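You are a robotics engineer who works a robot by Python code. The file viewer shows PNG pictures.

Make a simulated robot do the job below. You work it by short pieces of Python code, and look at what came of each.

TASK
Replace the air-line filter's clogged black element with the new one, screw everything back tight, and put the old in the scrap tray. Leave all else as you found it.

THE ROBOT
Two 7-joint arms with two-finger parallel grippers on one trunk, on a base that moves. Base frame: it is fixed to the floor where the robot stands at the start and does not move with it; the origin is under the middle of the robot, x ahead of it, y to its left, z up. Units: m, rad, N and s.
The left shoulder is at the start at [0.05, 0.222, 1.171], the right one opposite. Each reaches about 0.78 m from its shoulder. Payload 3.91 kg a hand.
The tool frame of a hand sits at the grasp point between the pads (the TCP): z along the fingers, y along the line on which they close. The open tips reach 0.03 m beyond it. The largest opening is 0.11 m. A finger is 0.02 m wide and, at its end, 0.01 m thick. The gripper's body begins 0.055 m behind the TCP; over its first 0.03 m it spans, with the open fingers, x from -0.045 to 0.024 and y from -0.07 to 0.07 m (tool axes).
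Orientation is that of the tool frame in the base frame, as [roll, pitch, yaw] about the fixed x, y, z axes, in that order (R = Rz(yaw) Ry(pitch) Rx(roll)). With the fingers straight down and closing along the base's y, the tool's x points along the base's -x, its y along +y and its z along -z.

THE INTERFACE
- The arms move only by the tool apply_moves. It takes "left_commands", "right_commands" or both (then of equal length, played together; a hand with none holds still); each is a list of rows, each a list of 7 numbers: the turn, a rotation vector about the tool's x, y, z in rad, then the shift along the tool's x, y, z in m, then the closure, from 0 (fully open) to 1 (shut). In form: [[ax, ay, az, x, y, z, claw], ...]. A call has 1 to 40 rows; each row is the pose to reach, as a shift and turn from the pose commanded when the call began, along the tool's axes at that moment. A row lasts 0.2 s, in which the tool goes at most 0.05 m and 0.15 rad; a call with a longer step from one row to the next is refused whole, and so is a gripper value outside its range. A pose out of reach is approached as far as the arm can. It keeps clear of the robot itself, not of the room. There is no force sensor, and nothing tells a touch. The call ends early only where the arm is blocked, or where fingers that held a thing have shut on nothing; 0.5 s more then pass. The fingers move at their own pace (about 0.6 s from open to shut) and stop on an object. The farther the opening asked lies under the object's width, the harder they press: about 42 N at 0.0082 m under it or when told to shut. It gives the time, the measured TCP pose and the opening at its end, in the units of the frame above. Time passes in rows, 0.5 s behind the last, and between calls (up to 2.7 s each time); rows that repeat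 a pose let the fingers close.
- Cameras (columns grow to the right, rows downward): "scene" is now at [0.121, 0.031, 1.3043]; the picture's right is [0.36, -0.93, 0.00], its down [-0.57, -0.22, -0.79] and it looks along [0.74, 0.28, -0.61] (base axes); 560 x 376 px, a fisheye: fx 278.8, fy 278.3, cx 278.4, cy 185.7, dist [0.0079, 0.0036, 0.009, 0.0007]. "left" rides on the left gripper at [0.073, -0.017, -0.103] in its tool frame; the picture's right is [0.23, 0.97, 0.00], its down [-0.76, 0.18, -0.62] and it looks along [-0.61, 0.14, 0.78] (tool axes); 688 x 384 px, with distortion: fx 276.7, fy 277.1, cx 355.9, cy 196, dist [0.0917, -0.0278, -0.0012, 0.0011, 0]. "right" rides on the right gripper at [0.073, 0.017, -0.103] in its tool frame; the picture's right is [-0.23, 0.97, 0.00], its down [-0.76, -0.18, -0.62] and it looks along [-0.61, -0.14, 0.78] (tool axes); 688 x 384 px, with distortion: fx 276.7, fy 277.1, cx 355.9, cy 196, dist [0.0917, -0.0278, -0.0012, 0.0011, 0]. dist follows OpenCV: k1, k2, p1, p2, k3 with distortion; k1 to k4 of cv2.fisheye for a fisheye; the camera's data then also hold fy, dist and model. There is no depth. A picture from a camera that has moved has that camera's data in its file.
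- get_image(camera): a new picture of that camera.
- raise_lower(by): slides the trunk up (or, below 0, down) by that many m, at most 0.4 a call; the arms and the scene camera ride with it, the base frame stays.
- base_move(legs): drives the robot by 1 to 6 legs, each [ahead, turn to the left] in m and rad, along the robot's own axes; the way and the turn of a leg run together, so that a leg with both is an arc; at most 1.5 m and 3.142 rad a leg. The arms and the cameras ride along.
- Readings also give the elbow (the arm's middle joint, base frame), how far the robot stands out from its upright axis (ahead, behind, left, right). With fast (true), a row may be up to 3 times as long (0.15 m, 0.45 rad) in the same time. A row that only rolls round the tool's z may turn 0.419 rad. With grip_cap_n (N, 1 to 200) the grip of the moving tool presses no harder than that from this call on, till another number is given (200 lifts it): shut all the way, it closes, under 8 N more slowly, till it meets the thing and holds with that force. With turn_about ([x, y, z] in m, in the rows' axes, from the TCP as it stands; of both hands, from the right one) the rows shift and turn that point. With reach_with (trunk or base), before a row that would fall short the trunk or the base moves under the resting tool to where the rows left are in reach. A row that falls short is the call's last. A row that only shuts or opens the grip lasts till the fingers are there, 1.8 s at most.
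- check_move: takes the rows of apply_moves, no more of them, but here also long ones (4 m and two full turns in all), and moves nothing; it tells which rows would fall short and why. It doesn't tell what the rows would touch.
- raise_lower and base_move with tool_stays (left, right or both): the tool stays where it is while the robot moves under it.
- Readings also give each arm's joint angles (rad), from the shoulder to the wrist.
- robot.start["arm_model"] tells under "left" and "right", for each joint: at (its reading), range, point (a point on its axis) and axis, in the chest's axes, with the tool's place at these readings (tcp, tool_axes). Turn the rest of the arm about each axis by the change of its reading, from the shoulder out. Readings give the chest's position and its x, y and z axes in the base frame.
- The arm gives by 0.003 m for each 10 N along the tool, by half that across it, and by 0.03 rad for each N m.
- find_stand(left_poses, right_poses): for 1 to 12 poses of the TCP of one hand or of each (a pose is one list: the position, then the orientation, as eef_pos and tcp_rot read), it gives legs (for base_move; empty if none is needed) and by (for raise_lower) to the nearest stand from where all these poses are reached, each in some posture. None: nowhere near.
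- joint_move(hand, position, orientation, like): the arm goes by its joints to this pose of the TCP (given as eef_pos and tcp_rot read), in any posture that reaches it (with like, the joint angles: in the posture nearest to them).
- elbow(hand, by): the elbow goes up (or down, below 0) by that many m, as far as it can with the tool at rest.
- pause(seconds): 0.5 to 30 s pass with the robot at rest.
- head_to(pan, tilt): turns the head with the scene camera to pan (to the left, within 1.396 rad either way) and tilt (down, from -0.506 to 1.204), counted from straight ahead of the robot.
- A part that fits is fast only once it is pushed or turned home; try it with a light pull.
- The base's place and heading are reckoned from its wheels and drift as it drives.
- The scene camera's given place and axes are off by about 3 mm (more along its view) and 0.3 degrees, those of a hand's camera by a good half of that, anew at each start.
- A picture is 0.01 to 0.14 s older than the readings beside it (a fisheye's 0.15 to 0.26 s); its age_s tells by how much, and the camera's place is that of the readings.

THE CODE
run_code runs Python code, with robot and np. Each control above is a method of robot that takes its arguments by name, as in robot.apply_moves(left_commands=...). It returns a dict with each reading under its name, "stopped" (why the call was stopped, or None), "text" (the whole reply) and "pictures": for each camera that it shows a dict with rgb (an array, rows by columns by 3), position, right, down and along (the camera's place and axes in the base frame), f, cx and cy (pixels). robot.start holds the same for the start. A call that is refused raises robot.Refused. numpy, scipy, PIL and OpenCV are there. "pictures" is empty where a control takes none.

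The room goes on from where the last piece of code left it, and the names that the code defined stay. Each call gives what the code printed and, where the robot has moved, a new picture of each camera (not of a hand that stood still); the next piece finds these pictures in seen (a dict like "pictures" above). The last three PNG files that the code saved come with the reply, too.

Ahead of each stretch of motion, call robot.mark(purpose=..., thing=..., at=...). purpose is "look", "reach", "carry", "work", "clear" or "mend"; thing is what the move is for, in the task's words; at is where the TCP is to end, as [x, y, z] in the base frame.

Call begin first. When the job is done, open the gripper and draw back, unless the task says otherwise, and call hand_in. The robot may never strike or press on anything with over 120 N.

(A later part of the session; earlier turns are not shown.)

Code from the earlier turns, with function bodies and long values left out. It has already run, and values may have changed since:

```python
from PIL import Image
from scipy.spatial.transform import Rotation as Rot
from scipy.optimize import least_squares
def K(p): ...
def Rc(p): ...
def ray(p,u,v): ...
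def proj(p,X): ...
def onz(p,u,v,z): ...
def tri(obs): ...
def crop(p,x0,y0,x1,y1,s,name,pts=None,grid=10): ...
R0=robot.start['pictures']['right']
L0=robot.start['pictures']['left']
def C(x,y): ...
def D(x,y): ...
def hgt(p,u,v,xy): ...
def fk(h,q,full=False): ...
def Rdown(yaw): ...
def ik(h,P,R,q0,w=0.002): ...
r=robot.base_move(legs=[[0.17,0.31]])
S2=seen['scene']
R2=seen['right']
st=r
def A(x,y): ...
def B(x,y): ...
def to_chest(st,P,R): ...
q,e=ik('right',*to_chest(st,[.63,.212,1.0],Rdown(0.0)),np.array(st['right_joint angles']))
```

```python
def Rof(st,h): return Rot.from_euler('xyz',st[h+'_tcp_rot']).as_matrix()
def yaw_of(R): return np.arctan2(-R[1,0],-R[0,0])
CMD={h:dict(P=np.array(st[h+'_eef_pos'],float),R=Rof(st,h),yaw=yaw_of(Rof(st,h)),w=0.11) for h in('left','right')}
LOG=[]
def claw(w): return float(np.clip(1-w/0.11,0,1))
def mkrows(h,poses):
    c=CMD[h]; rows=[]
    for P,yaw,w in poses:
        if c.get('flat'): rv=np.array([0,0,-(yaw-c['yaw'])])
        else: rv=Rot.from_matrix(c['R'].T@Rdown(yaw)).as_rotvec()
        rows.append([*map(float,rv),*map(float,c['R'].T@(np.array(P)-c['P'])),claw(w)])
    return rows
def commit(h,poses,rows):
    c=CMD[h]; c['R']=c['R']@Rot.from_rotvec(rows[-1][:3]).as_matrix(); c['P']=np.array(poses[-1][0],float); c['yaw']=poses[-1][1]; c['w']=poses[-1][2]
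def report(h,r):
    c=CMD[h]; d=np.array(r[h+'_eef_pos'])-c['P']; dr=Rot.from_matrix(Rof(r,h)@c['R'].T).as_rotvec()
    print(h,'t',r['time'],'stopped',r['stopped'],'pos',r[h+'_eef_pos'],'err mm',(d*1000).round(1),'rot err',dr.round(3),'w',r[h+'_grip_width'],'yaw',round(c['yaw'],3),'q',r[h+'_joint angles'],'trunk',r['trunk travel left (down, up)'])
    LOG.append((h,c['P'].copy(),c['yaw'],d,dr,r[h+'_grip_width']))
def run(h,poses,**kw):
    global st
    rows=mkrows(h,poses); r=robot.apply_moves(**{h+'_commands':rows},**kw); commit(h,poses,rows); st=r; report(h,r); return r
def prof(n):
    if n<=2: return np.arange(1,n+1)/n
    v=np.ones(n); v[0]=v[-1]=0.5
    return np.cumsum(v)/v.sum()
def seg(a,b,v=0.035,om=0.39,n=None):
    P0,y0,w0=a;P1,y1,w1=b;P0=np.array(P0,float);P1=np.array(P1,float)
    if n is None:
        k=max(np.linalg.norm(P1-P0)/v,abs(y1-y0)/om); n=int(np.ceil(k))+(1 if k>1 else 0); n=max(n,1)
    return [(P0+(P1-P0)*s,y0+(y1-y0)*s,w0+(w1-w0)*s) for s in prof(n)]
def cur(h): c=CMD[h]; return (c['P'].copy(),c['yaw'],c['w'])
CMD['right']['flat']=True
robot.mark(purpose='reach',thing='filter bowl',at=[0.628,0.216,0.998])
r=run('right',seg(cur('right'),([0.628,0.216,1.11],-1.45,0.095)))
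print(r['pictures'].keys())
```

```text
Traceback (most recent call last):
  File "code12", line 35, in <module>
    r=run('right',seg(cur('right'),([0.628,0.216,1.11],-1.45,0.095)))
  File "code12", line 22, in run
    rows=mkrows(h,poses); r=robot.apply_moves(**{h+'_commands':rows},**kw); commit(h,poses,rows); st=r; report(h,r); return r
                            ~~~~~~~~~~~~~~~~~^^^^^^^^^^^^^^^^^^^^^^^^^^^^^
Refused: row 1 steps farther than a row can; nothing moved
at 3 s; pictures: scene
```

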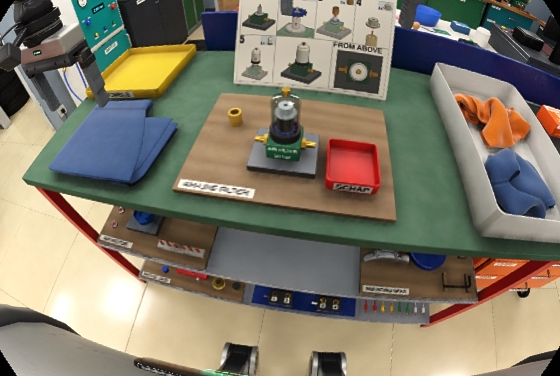

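```python
r=run('right',seg(cur('right'),([0.628,0.216,1.11],-1.45,0.095),om=0.3),fast=True)
print(r['pictures'].keys())
```

```text
right t 5.1 stopped None pos [0.6301, 0.2166, 1.11] err mm [2.1 0.6 0. ] rot err [ 0.004 -0.001 -0.003] w 0.0959 yaw -1.45 q [1.965, -0.021, -1.784, 1.012, -1.122, 1.602, -0.372] trunk [-0.413, 0.07]
dict_keys([])
at 5 s; pictures: scene, right
```

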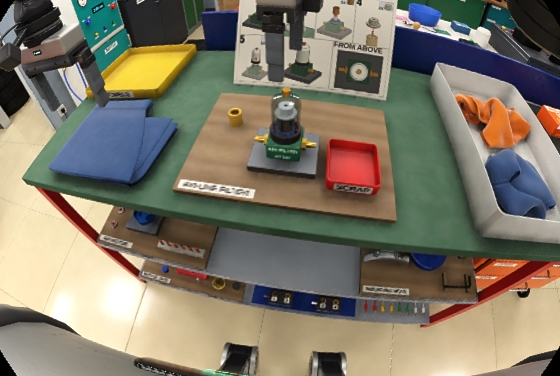

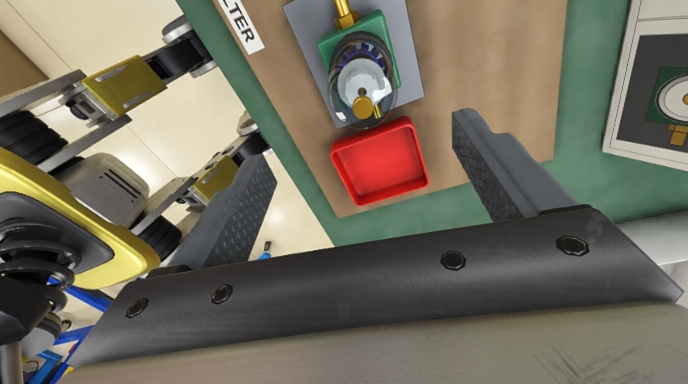

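```python
R3=seen['right']
g=robot.get_image(camera='right'); print(g['text']); 
for pp in (R0,R2,R3,g['pictures']['right']): print(pp['position'],pp['right'],pp['down'],pp['along'])
for pp,s_ in ((R0,robot.start),(R3,st)):
    Rt=Rof(s_,'right'); print(Rt.T@(pp['position']-s_['right_eef_pos']),Rc(pp)@Rt)
crop(R3,280,0,430,135,8,'a.png')
```

```text
taken
[ 0.3299 -0.0135  1.3213] [0.2275 0.9738 0.0013] [ 0.7608 -0.1786  0.6239] [ 0.6078 -0.1409 -0.7814]
[0.4864 0.1179 1.3215] [-0.0918  0.9958 -0.0011] [0.7793 0.0726 0.6224] [ 0.6199  0.0563 -0.7827]
[0.6375 0.2919 1.2122] [ 0.9939 -0.1098  0.0013] [-0.0869 -0.7784  0.6217] [-0.0674 -0.6181 -0.7833]
[0.6375 0.2919 1.2122] [ 0.9939 -0.1098  0.0013] [-0.0869 -0.7784  0.6217] [-0.0674 -0.6181 -0.7833]
[ 0.0719  0.018  -0.1028] [[-0.2281  0.9737  0.0005]
 [-0.7613 -0.1781 -0.6234]
 [-0.6069 -0.1425  0.7818]]
[ 0.0741  0.0164 -0.102 ] [[-0.2262  0.974  -0.0002]
 [-0.7615 -0.1771 -0.6235]
 [-0.6074 -0.1411  0.7819]]
at 5 s; pictures: a.png
```

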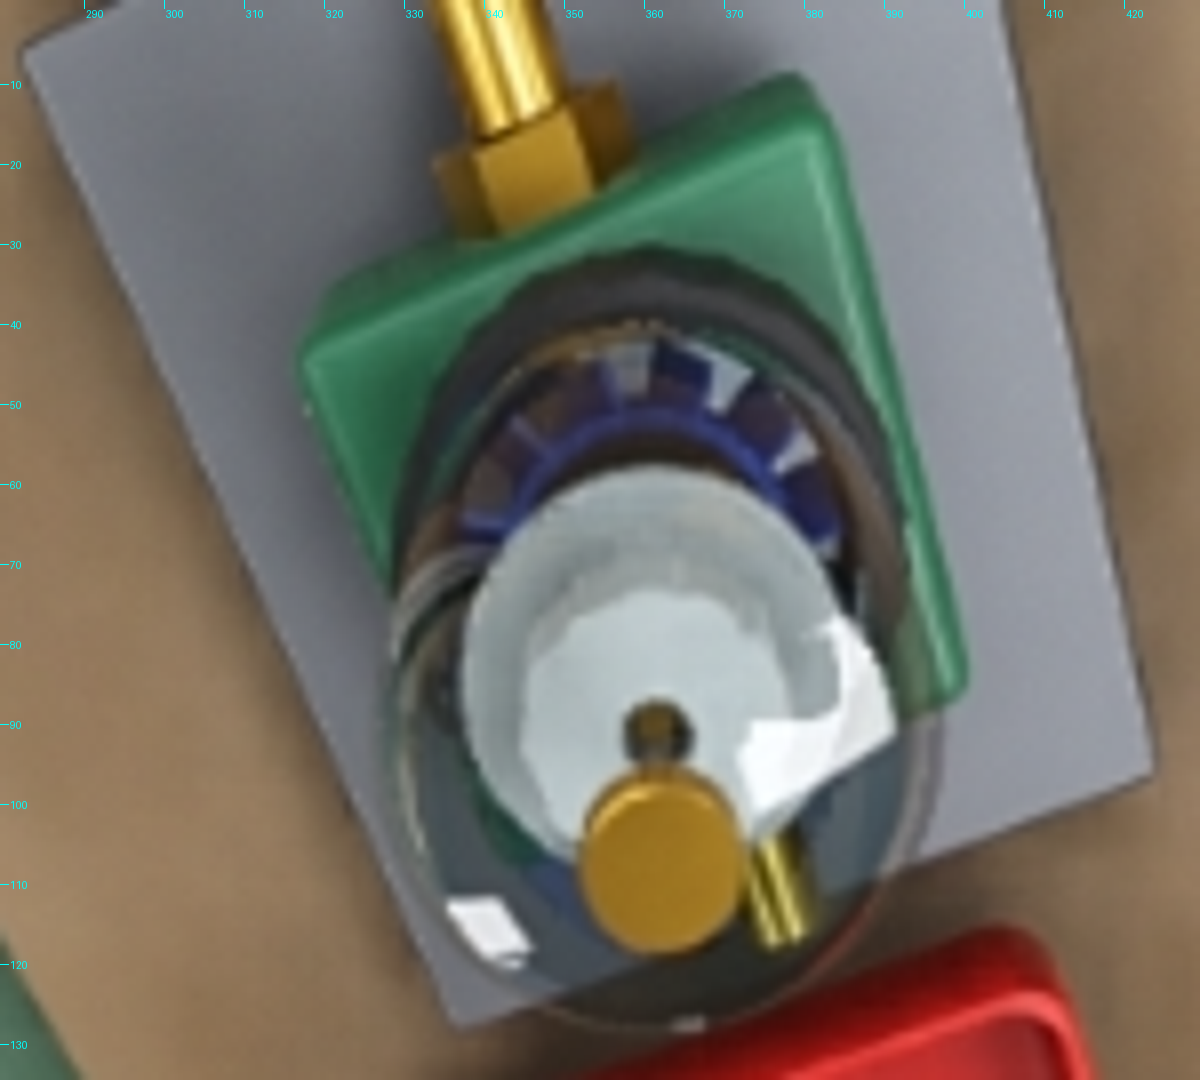

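```python
CAMT={'right':np.array([0.073,0.017,-0.103]),'left':np.array([0.073,-0.017,-0.103])}
def orth(M): u,s,v=np.linalg.svd(M); return u@v
CAMR={'right':orth(Rc(R0)@Rof(robot.start,'right')+Rc(R3)@Rof(st,'right')),'left':orth(Rc(L0)@Rof(robot.start,'left'))}
def camtcp(h,p):
    Rt=orth(Rc(p).T@CAMR[h]); return p['position']-Rt@CAMT[h],Rt
def snap(h):
    p=robot.get_image(camera=h)['pictures'][h]
    if h!='scene':
        T,Rt=camtcp(h,p); p['cmd']=cur(h); p['T']=T;p['Rt']=Rt
        print(' cam-tcp',T,'minus cmd mm',((T-CMD[h]['P'])*1000).round(1),'z axis',Rt[:,2])
    return p
R3=snap('right')
r=run('right',seg(cur('right'),([0.627,0.216,1.045],-4.58,0.085),om=0.39),fast=True)
R4=snap('right')
crop(R4,280,20,440,180,7,'a.png')
```

```text
cam-tcp [0.6295 0.2176 1.109 ] minus cmd mm [ 1.5  1.6 -1. ] z axis [ 0.0017  0.0021 -1.    ]
right t 7.6 stopped None pos [0.6282, 0.2144, 1.0458] err mm [ 1.2 -1.6  0.8] rot err [ 0.006 -0.002  0.   ] w 0.084 yaw -4.58 q [2.098, -0.105, -2.236, 1.117, -0.747, 1.267, 2.66] trunk [-0.413, 0.07]
 cam-tcp [0.6295 0.2169 1.0458] minus cmd mm [2.5 0.9 0.8] z axis [ 0.0008  0.0018 -1.    ]
at 8 s; pictures: scene, right, a.png
```

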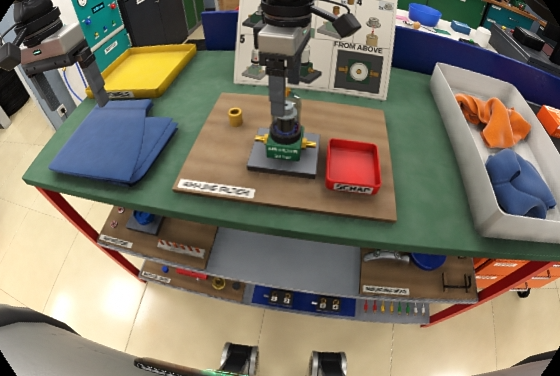

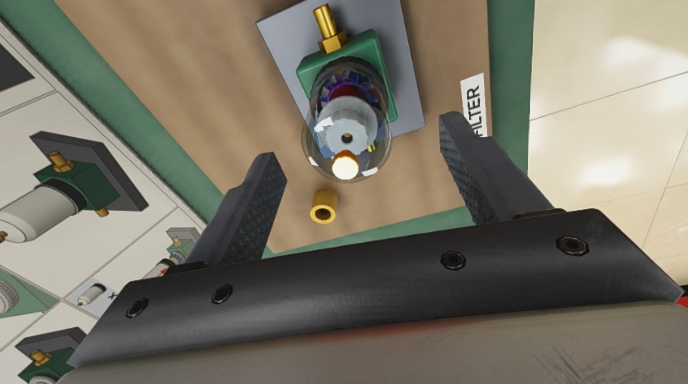

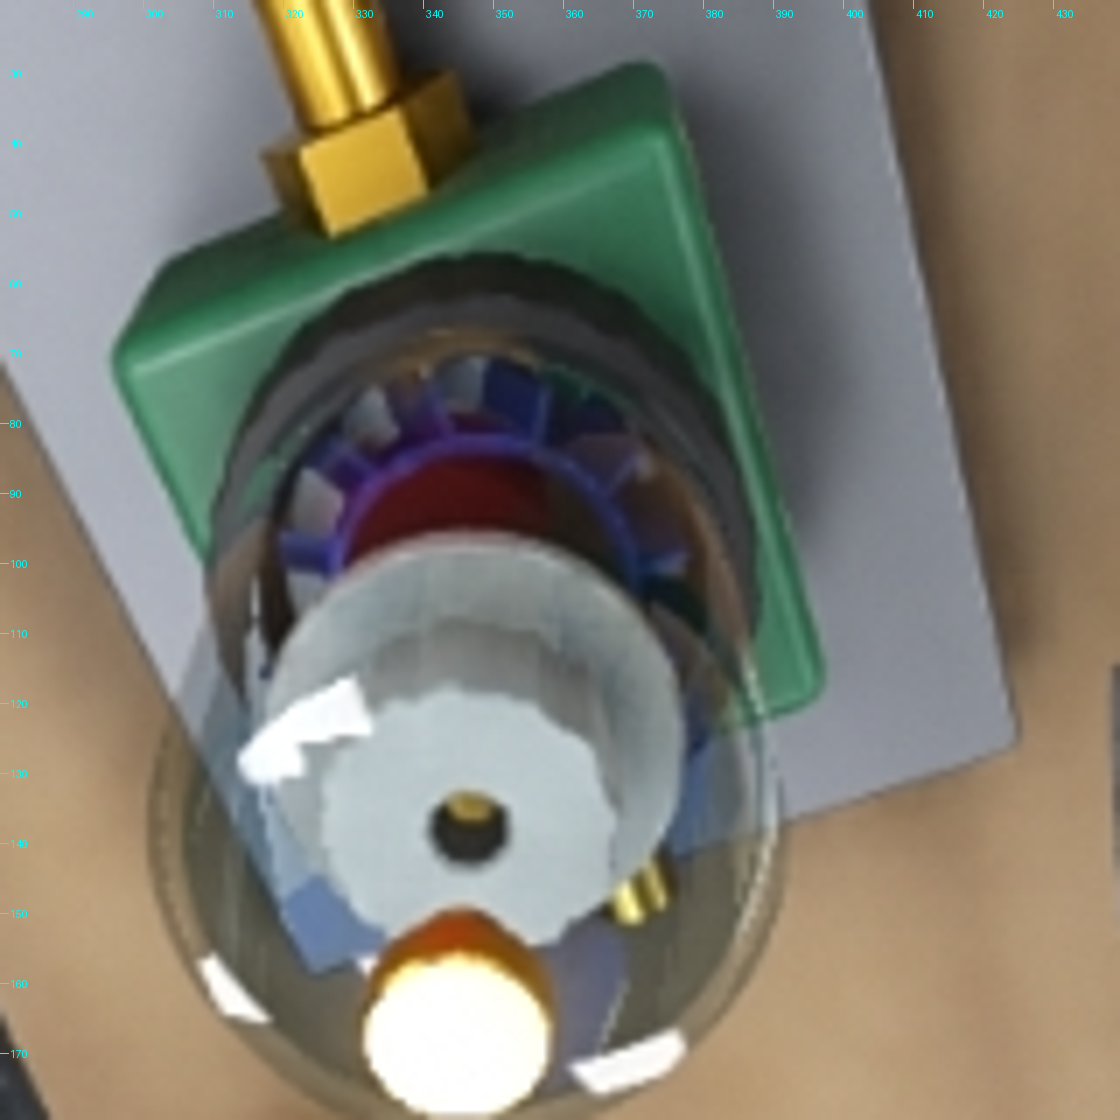

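```python
def cmdcam(h,p,dt=np.zeros(3),dr=np.zeros(3)):
    P,yaw,w=p['cmd']; Rt=Rdown(yaw); M=Rot.from_rotvec(dr).as_matrix()@CAMR[h]@Rt.T
    q=dict(p); q.update(position=P+Rt@(CAMT[h]+dt),right=M[0],down=M[1],along=M[2]); return q
c3=cmdcam('right',R3);c4=cmdcam('right',R4)
def A(x,y): return (c3,280+x/8-.5,y/8-.5)
def B(x,y): return (c4,280+x/7-.5,20+y/7-.5)
for n,a,b in [('drain',A(662,868),B(457,1037)),('hole',A(658,735),B(469,828))]:
    X,e=tri([a,b]); print(n,X,e,onz(*a,X[2]),onz(*b,X[2]))
print('plate fr/nr/nl (view3)',onz(*A(1154,774),.898),onz(*A(456,1027),.898),onz(*A(20,54),.898))
print('plate nl (view4)',onz(*B(1019,744),.898),onz(*B(313,975),.898),onz(c4,256,24,.898))
print('nl',tri([A(20,54),B(1019,744)]),'fr',tri([A(1154,774),(c4,256,24)]))
print('green nl',tri([A(296,358),B(828,700)]),'green fr',tri([A(974,694),B(108,356)]))
crop(R4,180,90,520,260,4,'a.png',pts=proj(c4,[c4['cmd'][0]+Rdown(c4['cmd'][1])@np.array([x,y*.0425,z]) for x in(-.01,0,.01) for y in(-1,1) for z in np.arange(-0.02,0.031,0.005)]),grid=20)
```

```text
drain [0.6328 0.2185 1.0267] [0.0003, 0.0003] [0.6326 0.2185 1.0267] [0.6331 0.2185 1.0267]
hole [0.6329 0.2185 0.9934] [0.0002, 0.0002] [0.6327 0.2185 0.9934] [0.6331 0.2185 0.9934]
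plate fr/nr/nl (view3) [0.6995 0.1739 0.898 ] [0.5969 0.1481 0.898 ] [0.5653 0.2692 0.898 ]
plate nl (view4) [0.5653 0.2613 0.898 ] [0.6672 0.2874 0.898 ] [0.6982 0.1678 0.898 ]
nl (array([0.5621, 0.2682, 0.8835]), [0.0001, 0.0001]) fr (array([0.7021, 0.1692, 0.8852]), [0.0001, 0.0001])
green nl (array([0.5941, 0.241 , 0.9233]), [0.0002, 0.0002]) green fr (array([0.6715, 0.1956, 0.9223]), [0.0001, 0.0001])
at 8 s; pictures: a.png
```

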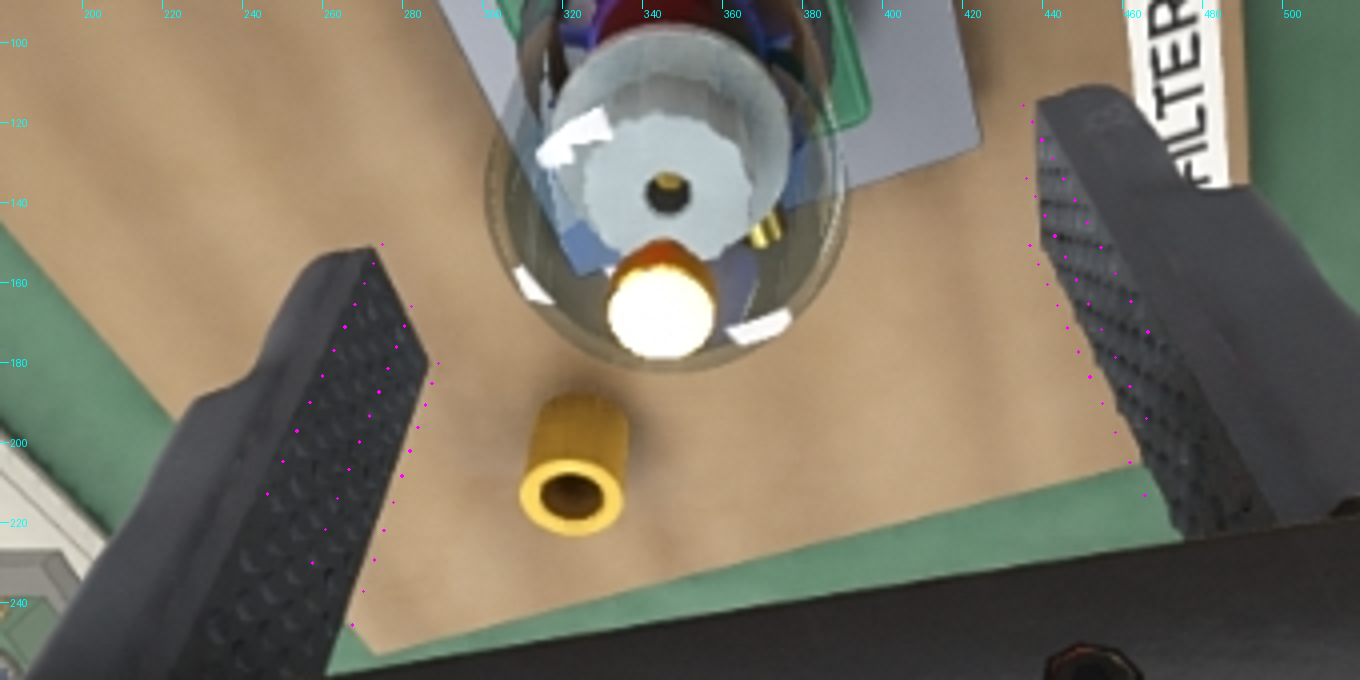

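```python
R2['cmd']=(np.array([0.5595,0.124,1.2185]),np.pi-2.821,0.11)
def uvf(x0,y0,s): return lambda x,y:(x0+x/s-.5,y0+y/s-.5)
u2=uvf(360,40,10);u3=uvf(280,0,8);u4=uvf(280,20,7);us=uvf(220,80,11);uf=uvf(180,90,4)
OBS=[('drain',R2,u2(724,1033)),('drain',R3,u3(662,868)),('drain',R4,u4(457,1037)),('drain',S2,us(728,102)),
('hole',R2,u2(669,910)),('hole',R3,u3(658,735)),('hole',R4,u4(469,828)),('hole',S2,us(721,274)),
('nl',R2,u2(1006,119)),('nl',R3,u3(20,54)),('nl',R4,u4(1019,744)),('nl',S2,us(293,940)),
('nr',R2,u2(78,297)),('nr',R3,u3(456,1027)),('nr',S2,us(1049,1037)),
('fr',R2,u2(161,981)),('fr',R3,u3(1154,774)),('fr',R4,(256,24)),('fr',S2,us(1098,598)),
('fl',R2,u2(946,861)),('fl',R4,u4(313,975)),('fl',S2,us(425,525)),
('new',R4,uf(572,497)),('new',S2,us(162,350))]
def pts_of(x):
    ax=x[:2];a=x[5];f=np.array([np.cos(a),np.sin(a)]);l=np.array([-f[1],f[0]])
    P={'drain':np.r_[ax,x[2]],'hole':np.r_[ax,x[3]],'new':x[8:11]}
    for n,sf,sl in(('nl',-1,1),('nr',-1,-1),('fr',1,-1),('fl',1,1)): P[n]=np.r_[ax+sf*x[6]*f+sl*x[7]*l,x[4]]
    return P
def pert(p,dt,dr):
    M=Rot.from_rotvec(dr).as_matrix()@Rc(p); q=dict(p); q.update(position=p['position']+dt,right=M[0],down=M[1],along=M[2]); return q
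def res(x):
    P=pts_of(x); out=[]
    cams={id(p):pert(cmdcam('right',p,x[11:14],x[14:17]),x[23+6*i:26+6*i],x[26+6*i:29+6*i]) for i,p in enumerate((R2,R3,R4))}; cams[id(S2)]=pert(S2,x[17:20],x[20:23])
    for n,p,uv in OBS: out+=list((proj(cams[id(p)],P[n])[0]-uv)/0.4)
    out+=list(CAMR['right']@x[11:14]/[.0015,.0015,.003])+list(x[14:17]/.003)+list(x[17:20]/.004)+list(x[20:23]/.006)
    for i in range(3): out+=list(x[23+6*i:26+6*i]/.0005)+list(x[26+6*i:29+6*i]/.003)
    return np.array(out)
x0=np.r_[.632,.218,1.03,1.0,.89,.25,.053,.064,.67,.35,.92,np.zeros(30)]
s=least_squares(res,x0,x_scale=0.001); sd=np.sqrt(np.diag(np.linalg.inv(s.jac.T@s.jac)))
print(s.x[:23],sd[:23],s.x[23:],s.fun.round(1),sep='\n'); BA=s.x.copy()
```

```text
[ 0.6331  0.2186  1.0283  0.9955  0.888   0.2522  0.0548  0.0647  0.6819
  0.3602  0.9038 -0.0003  0.0002 -0.0005  0.002   0.0013  0.0004 -0.0002
  0.001  -0.0024  0.0037  0.0021 -0.0022]
[0.0005 0.0005 0.0021 0.0022 0.0028 0.0034 0.0004 0.0004 0.0012 0.002
 0.0033 0.0008 0.0005 0.0019 0.0021 0.0021 0.0024 0.0027 0.002  0.0025
 0.0042 0.0036 0.0038]
[ 0.0001 -0.0002  0.0001  0.0015  0.0017  0.0006  0.0001  0.0001 -0.0003
 -0.     -0.0027 -0.0004 -0.0002  0.0001  0.0002  0.0005  0.0023  0.0002]
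[-0.5  0.4  0.  -0.3  0.2 -0.1 -0.3 -0.5 -0.1 -0.1 -0.7 -0.1  0.5  0.4
  0.6  0.3 -0.  -0.4  0.9  0.3 -0.6  0.4 -0.2  0.2 -0.2 -0.3 -0.   0.5
 -0.1 -0.2  0.3  0.6 -0.  -0.6 -0.5 -0.5 -0.8  0.4  0.2  0.1  0.2  0.3
  0.7 -0.1  0.  -0.  -0.  -0.   0.2  0.3 -0.1  0.7  0.4  0.1 -0.   0.2
 -0.6  0.6  0.4 -0.4  0.2 -0.4  0.2  0.5  0.6  0.2  0.1  0.2 -0.5 -0.
 -0.9 -0.1 -0.4  0.1  0.4  0.2  0.8  0.1]
at 8 s; pictures: none, as the robot has not moved
```

```python
AXR=np.array([0.6331,0.2186]); ZB=0.992
robot.mark(purpose='reach',thing='filter bowl',at=[*AXR,ZB])
a=([*AXR,ZB],-4.58,0.07)
r=run('right',seg(cur('right'),a,v=0.025)+[(a[0],a[1],0.0)])
R5=snap('right')
robot.mark(purpose='work',thing='filter bowl',at=[*AXR,ZB])
r=run('right',seg(cur('right'),([*AXR,ZB],-4.23,0.0),n=3))
R6=snap('right'); S3=snap('scene')
crop(S3,220,60,340,185,8,'a.png')
Image.fromarray(np.vstack([R5['rgb'][:230,170:520],R6['rgb'][:230,170:520]])).resize((875,1150),Image.BICUBIC).save('b.png')
```

```text
right t 9.7 stopped None pos [0.6343, 0.2181, 0.9919] err mm [ 1.2 -0.5 -0.1] rot err [0.002 0.    0.002] w 0.0521 yaw -4.58 q [1.995, -0.127, -2.283, 1.1, -0.789, 1.182, 2.663] trunk [-0.413, 0.07]
 cam-tcp [0.6338 0.2196 0.9918] minus cmd mm [ 0.7  1.  -0.2] z axis [-0.0012 -0.0009 -1.    ]
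right t 10.6 stopped None pos [0.6343, 0.2181, 0.992] err mm [ 1.2 -0.5  0. ] rot err [-0.    -0.001 -0.006] w 0.0521 yaw -4.23 q [1.953, -0.098, -2.204, 1.1, -0.887, 1.218, 2.358] trunk [-0.413, 0.07]
 cam-tcp [0.6333 0.2196 0.9928] minus cmd mm [0.2 1.  0.8] z axis [ 0.0012 -0.0003 -1.    ]
at 11 s; pictures: scene, right, a.png, b.png
```

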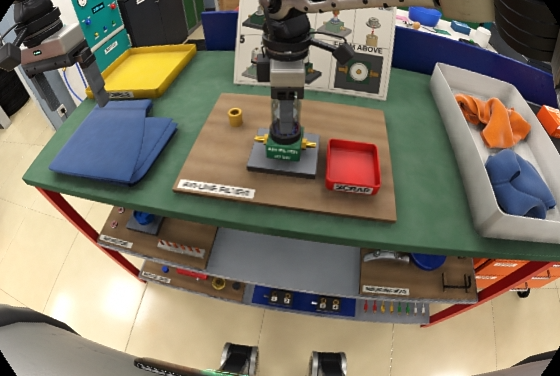

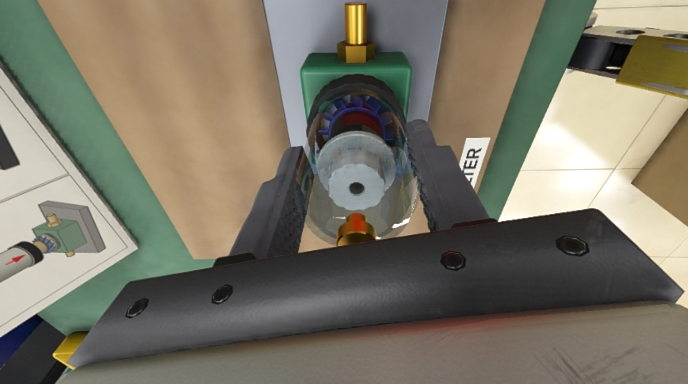

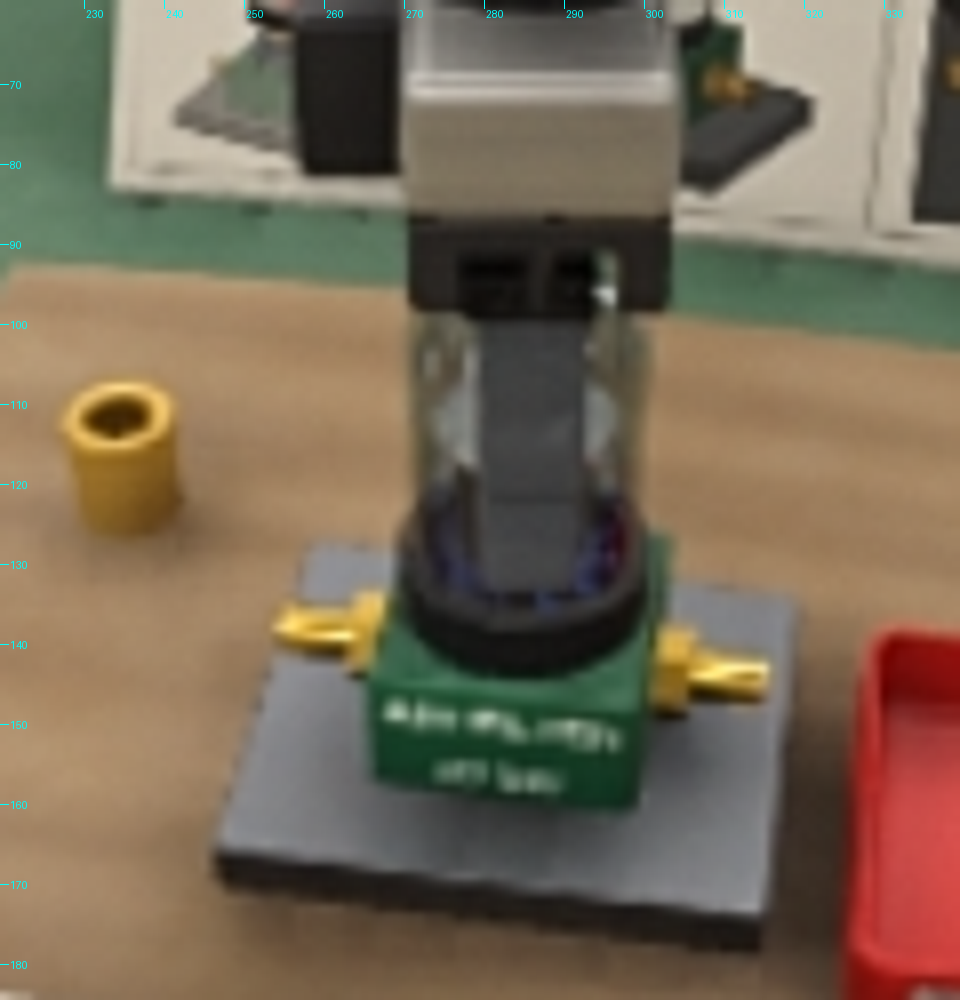

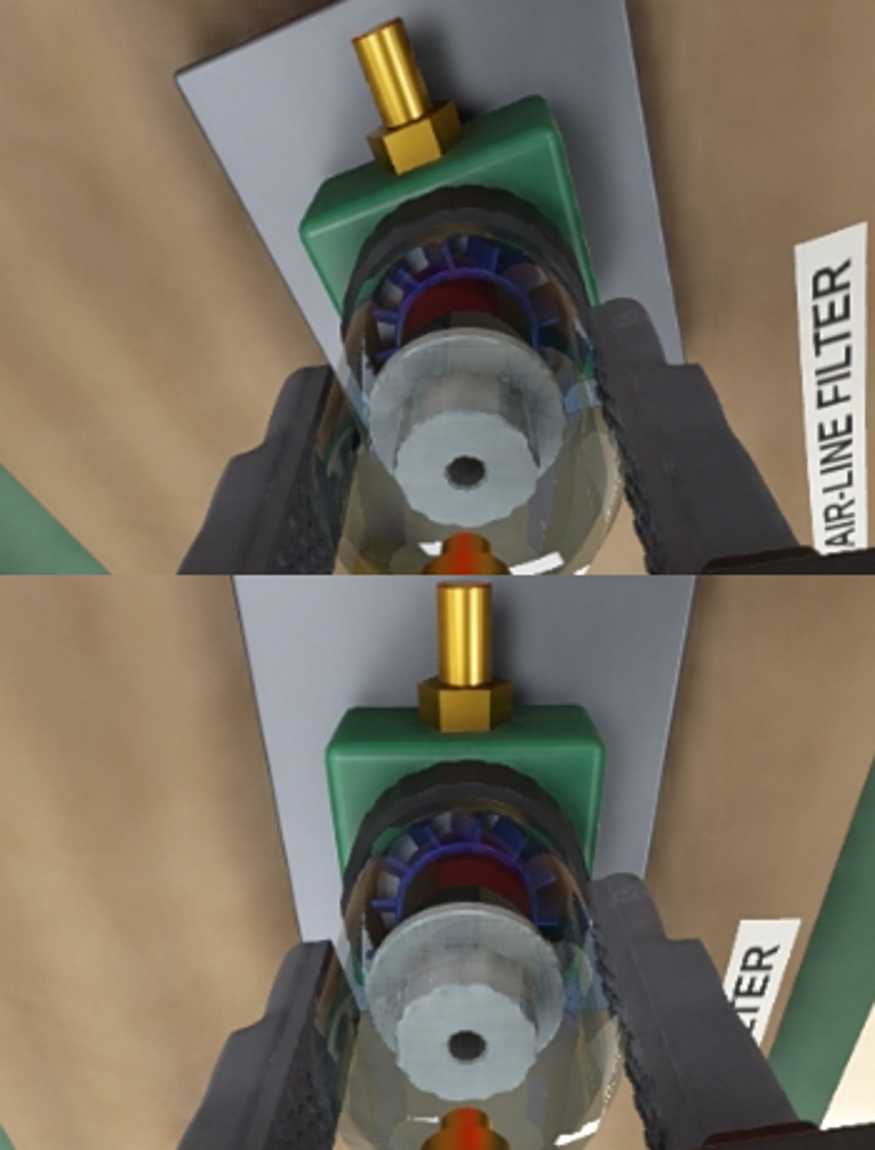

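```python
def screw(h,P,yaw,om=0.39):
    poses=seg(cur(h),(P,yaw,CMD[h]['w']),om=om)
    try: return run(h,poses)
    except robot.Refused as e:
        print('refused',e); return run(h,poses,fast=True)
robot.mark(purpose='work',thing='filter bowl',at=[*AXR,ZB+0.004])
r=screw('right',[*AXR,ZB+0.004],1.0)
R7=snap('right'); S4=snap('scene')
def pair(a,b,name,box=(170,0,520,250),s=2.4):
    x0,y0,x1,y1=box
    Image.fromarray(np.vstack([a['rgb'][y0:y1,x0:x1],b['rgb'][y0:y1,x0:x1]])).resize((int((x1-x0)*s),int((y1-y0)*2*s)),Image.BICUBIC).save(name)
crop(S4,220,60,340,185,8,'a.png'); pair(R6,R7,'b.png')
```

```text
right t 14.0 stopped None pos [0.6323, 0.2182, 0.9937] err mm [-0.8 -0.4 -2.3] rot err [-0.001  0.     0.005] w 0.0521 yaw 1.0 q [1.693, 0.014, -1.726, 1.098, -1.389, 1.492, -2.758] trunk [-0.413, 0.07]
 cam-tcp [0.6329 0.2194 0.9934] minus cmd mm [-0.2  0.8 -2.6] z axis [-0.0002 -0.0035 -1.    ]
at 14 s; pictures: scene, right, a.png, b.png
```

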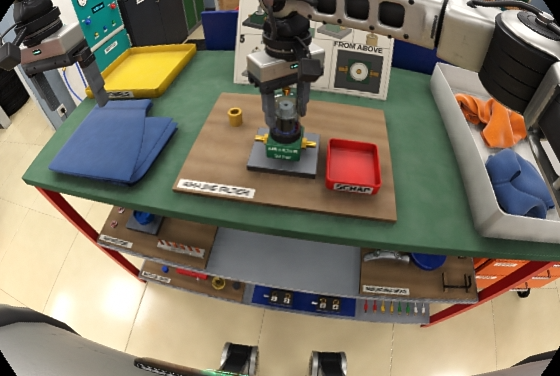

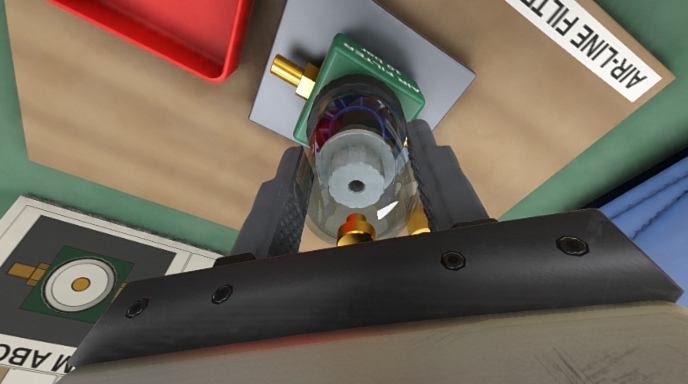

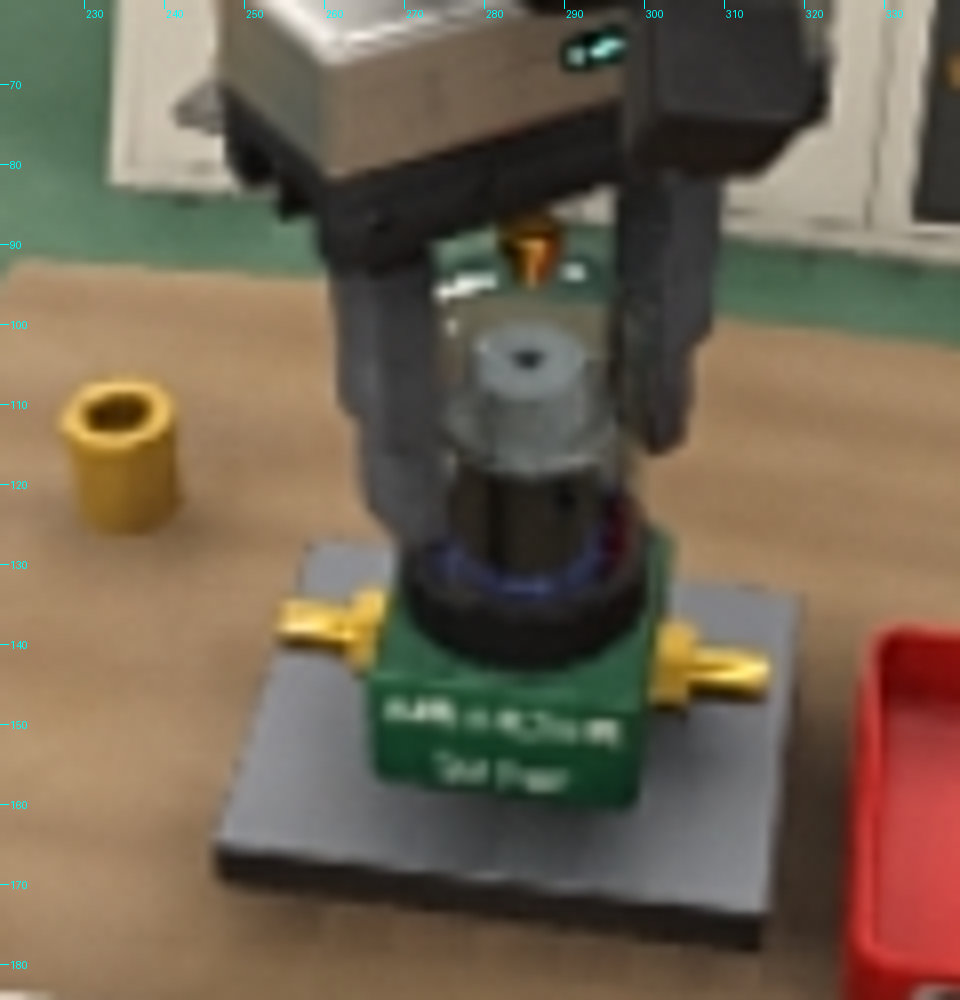

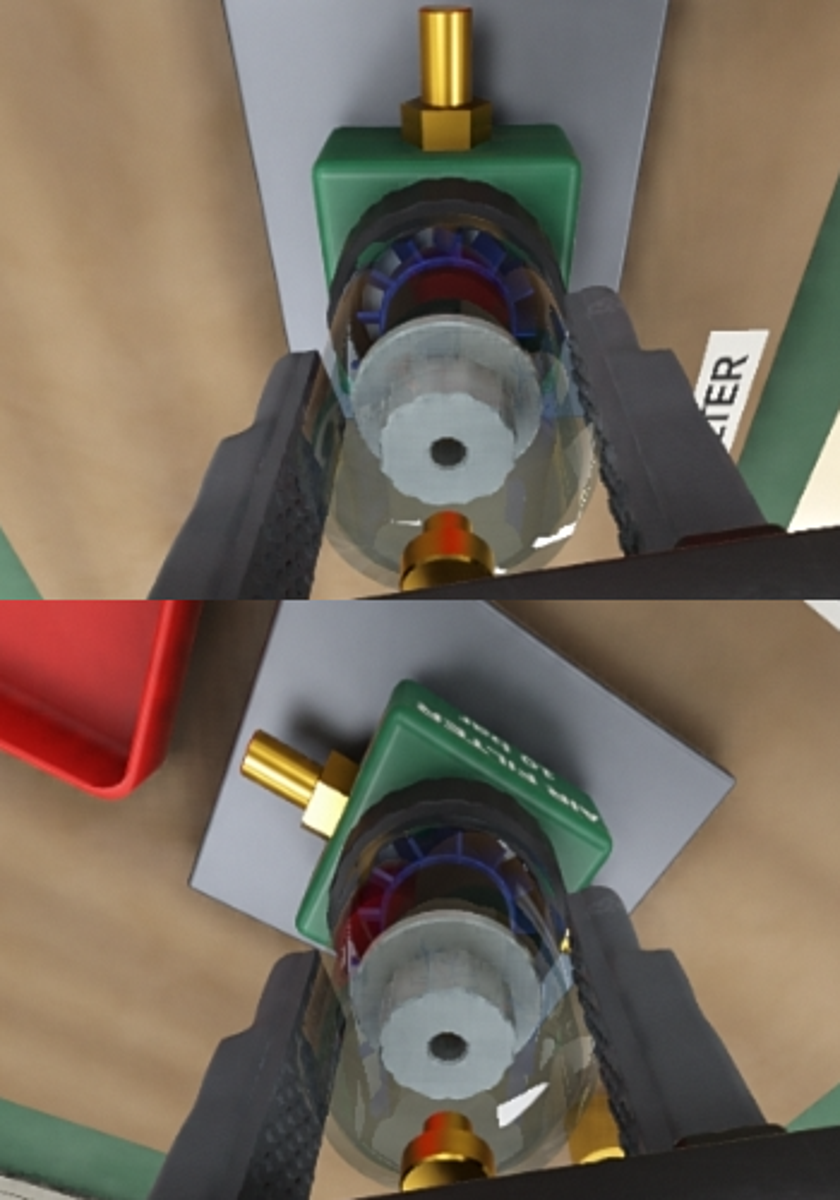

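```python
def regrip(h,P,yaw,wopen,om=0.41):
    c=cur(h); a=(np.array(P,float),c[1],wopen); b=(np.array(P,float),yaw,wopen)
    return run(h,[a,a][:1]+seg(a,b,om=om)+[(b[0],yaw,0.0)])
def grip(h,w,**kw):
    c=cur(h); return run(h,[(c[0],c[1],w)],**kw)
robot.mark(purpose='work',thing='filter bowl',at=[*AXR,ZB+0.006])
grip('right',0.068)
b=(np.array([*AXR,ZB+0.0018]),-4.58,0.068)
r=run('right',seg(cur('right'),b,om=0.41)+[(b[0],b[1],0.0)])
R8=snap('right')
r=screw('right',[*AXR,ZB+0.0066],1.0)
R9=snap('right'); S4=snap('scene')
crop(S4,220,60,340,185,8,'a.png'); pair(R8,R9,'b.png')
```

```text
right t 14.9 stopped None pos [0.6337, 0.219, 0.9965] err mm [0.6 0.4 0.5] rot err [ 0.004 -0.001 -0.   ] w 0.0679 yaw 1.0 q [1.698, 0.016, -1.724, 1.1, -1.389, 1.492, -2.752] trunk [-0.413, 0.07]
right t 19.2 stopped None pos [0.6338, 0.2176, 0.9949] err mm [ 0.7 -1.   1.1] rot err [0.003 0.    0.001] w 0.0519 yaw -4.58 q [1.972, -0.105, -2.227, 1.1, -0.85, 1.208, 2.686] trunk [-0.413, 0.07]
 cam-tcp [0.6341 0.2201 0.9956] minus cmd mm [1.  1.5 1.8] z axis [-0.0015  0.0022 -1.    ]
right t 22.8 stopped None pos [0.6331, 0.2183, 0.9974] err mm [ 0.  -0.3 -1.2] rot err [ 0.003 -0.002  0.001] w 0.0519 yaw 1.0 q [1.7, 0.017, -1.728, 1.107, -1.386, 1.489, -2.749] trunk [-0.413, 0.07]
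 cam-tcp [0.6335 0.2203 0.9959] minus cmd mm [ 0.4  1.7 -2.7] z axis [ 0.     0.002 -1.   ]
at 23 s; pictures: scene, a.png, b.png
```

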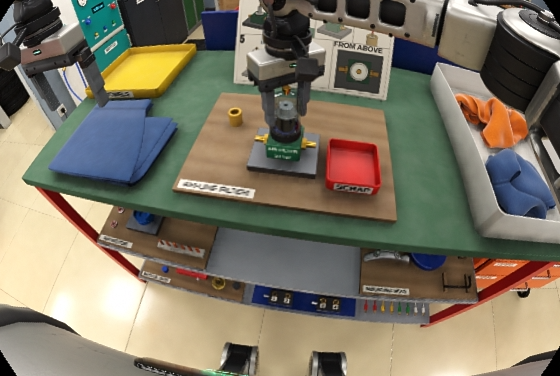

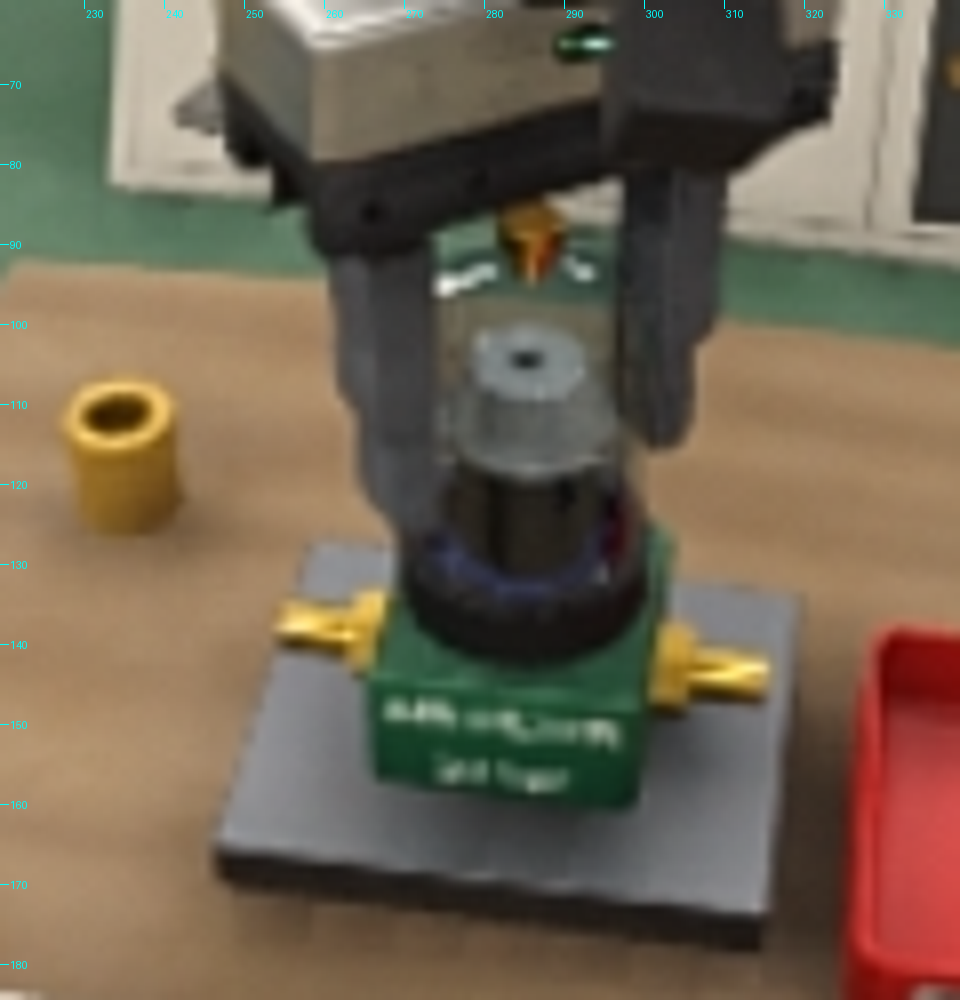

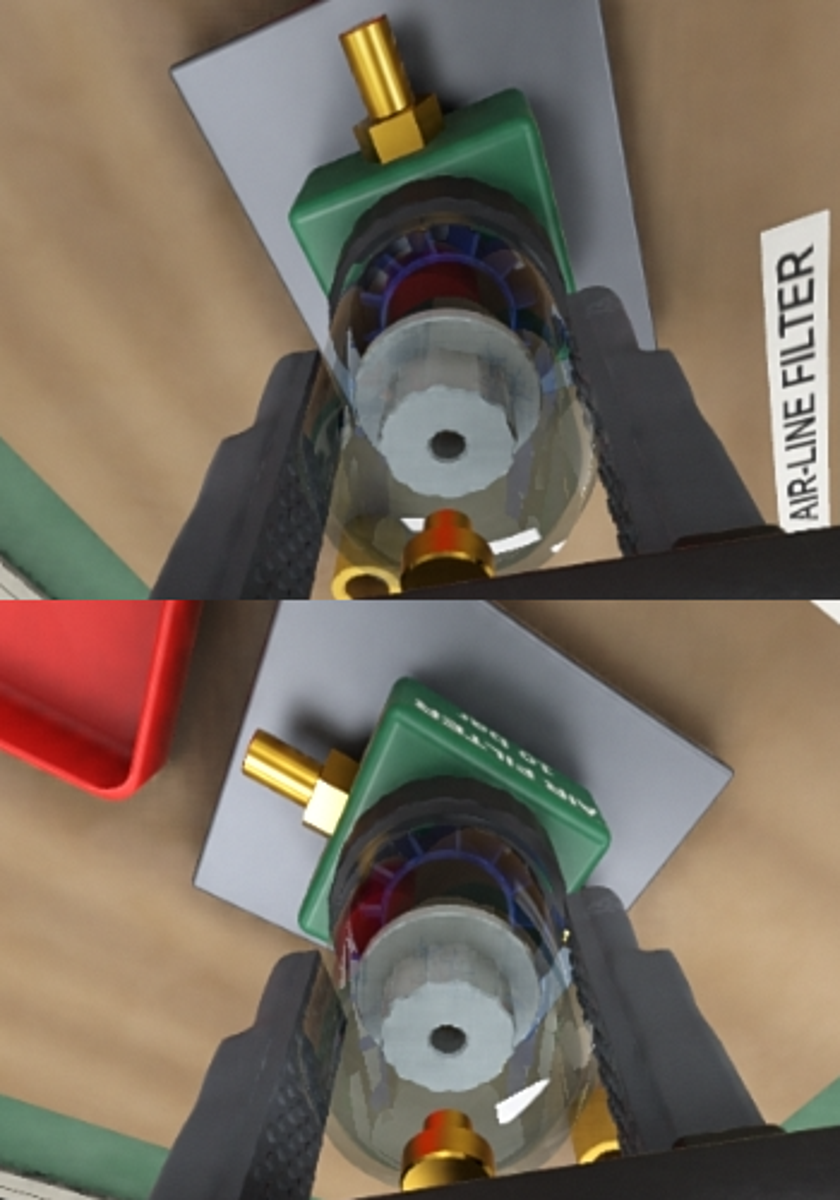

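```python
def blob(p,u,v,rad=9,dark=True):
    g=p['rgb'].astype(float).mean(2); Y,X=np.mgrid[:g.shape[0],:g.shape[1]]
    for _ in range(6):
        m=(X-u)**2+(Y-v)**2<rad**2; hi=np.percentile(g[m],75); lo=np.percentile(g[m],8)
        w=np.clip((hi-g)/(hi-lo)*1.6-0.3,0,1)*m; u=(w*X).sum()/w.sum(); v=(w*Y).sum()/w.sum()
    return np.array([u,v])
for p in (R5,R6,R7,R8,R9): print(blob(p,356,185))
robot.mark(purpose='work',thing='filter bowl',at=[*AXR,ZB+0.009])
grip('right',0.068)
b=(np.array([*AXR,ZB+0.0036]),-4.58,0.068)
r=run('right',seg(cur('right'),b,om=0.41)+[(b[0],b[1],0.0)])
R10=snap('right'); h0=blob(R10,356,182); print(h0)
r=screw('right',[*AXR,ZB+0.0036+0.0045],-2.3)
R11=snap('right'); print(blob(R11,356,179)-h0)
pair(R10,R11,'b.png')
```

```text
[356.0485 188.0723]
[356.1973 187.8541]
[356.1007 185.515 ]
[356.1696 184.8441]
[356.1329 182.4349]
right t 23.6 stopped None pos [0.6338, 0.218, 0.9987] err mm [ 0.7 -0.6  0.1] rot err [ 0.004 -0.003  0.001] w 0.0677 yaw 1.0 q [1.703, 0.016, -1.726, 1.103, -1.384, 1.492, -2.752] trunk [-0.413, 0.07]
right t 27.9 stopped None pos [0.6328, 0.2189, 0.9956] err mm [-0.3  0.3  0. ] rot err [-0.    -0.001 -0.003] w 0.052 yaw -4.58 q [1.962, -0.098, -2.203, 1.1, -0.883, 1.222, 2.705] trunk [-0.413, 0.07]
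 cam-tcp [0.6338 0.2186 0.9958] minus cmd mm [0.7 0.  0.2] z axis [ 0.0006 -0.0017 -1.    ]
[356.0671 183.8166]
right t 29.7 stopped None pos [0.6334, 0.2183, 0.9963] err mm [ 0.3 -0.3 -3.8] rot err [ 0.002  0.002 -0.001] w 0.052 yaw -2.3 q [1.822, -0.017, -1.941, 1.105, -1.169, 1.363, 0.511] trunk [-0.413, 0.07]
 cam-tcp [0.6326 0.2198 0.9958] minus cmd mm [-0.5  1.2 -4.3] z axis [-0.0009  0.0029 -1.    ]
[-0.2432 -1.3707]
at 30 s; pictures: scene, right, b.png
```

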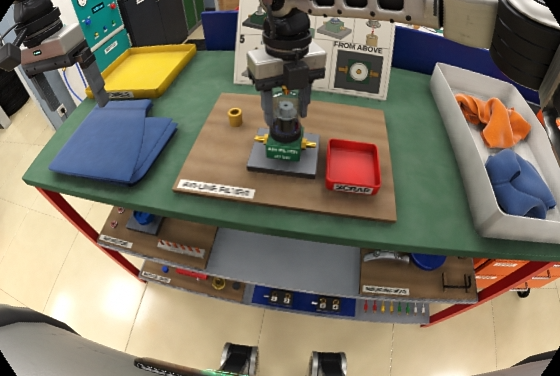

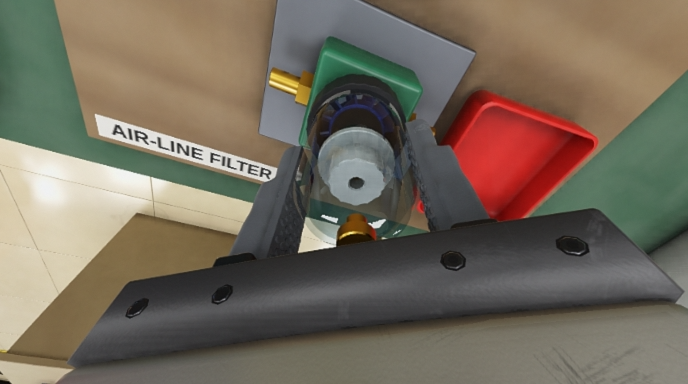

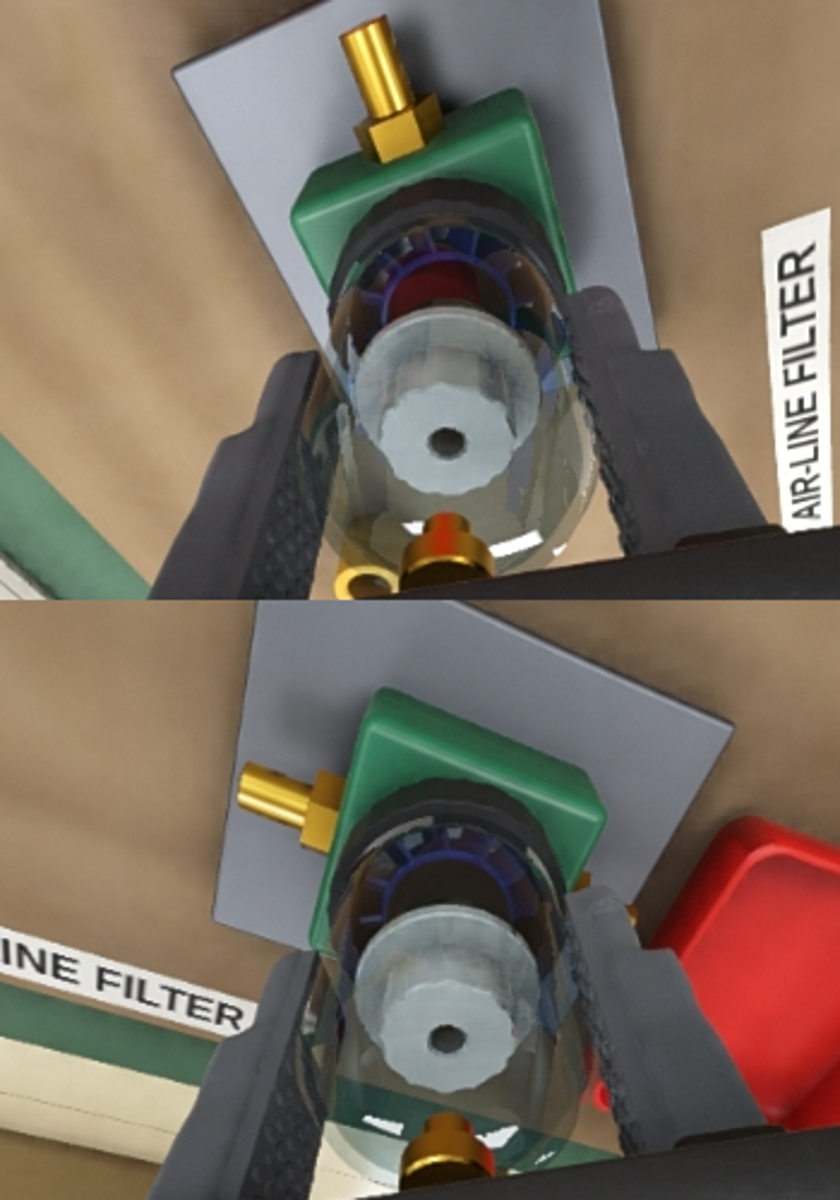

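```python
r=screw('right',[*AXR,ZB+0.0036+0.0052],1.05)
R12=snap('right'); print(blob(R12,356,179)-h0)
pair(R10,R12,'b.png')
```

```text
right t 32.1 stopped None pos [0.6348, 0.2192, 0.9967] err mm [ 1.7  0.6 -4.1] rot err [0.    0.    0.001] w 0.052 yaw 1.05 q [1.688, 0.012, -1.71, 1.094, -1.405, 1.504, -2.803] trunk [-0.413, 0.07]
 cam-tcp [0.6358 0.2191 0.9982] minus cmd mm [ 2.7  0.5 -2.6] z axis [ 0.0006 -0.0009 -1.    ]
[-0.0275 -2.671 ]
at 32 s; pictures: scene, right, b.png
```

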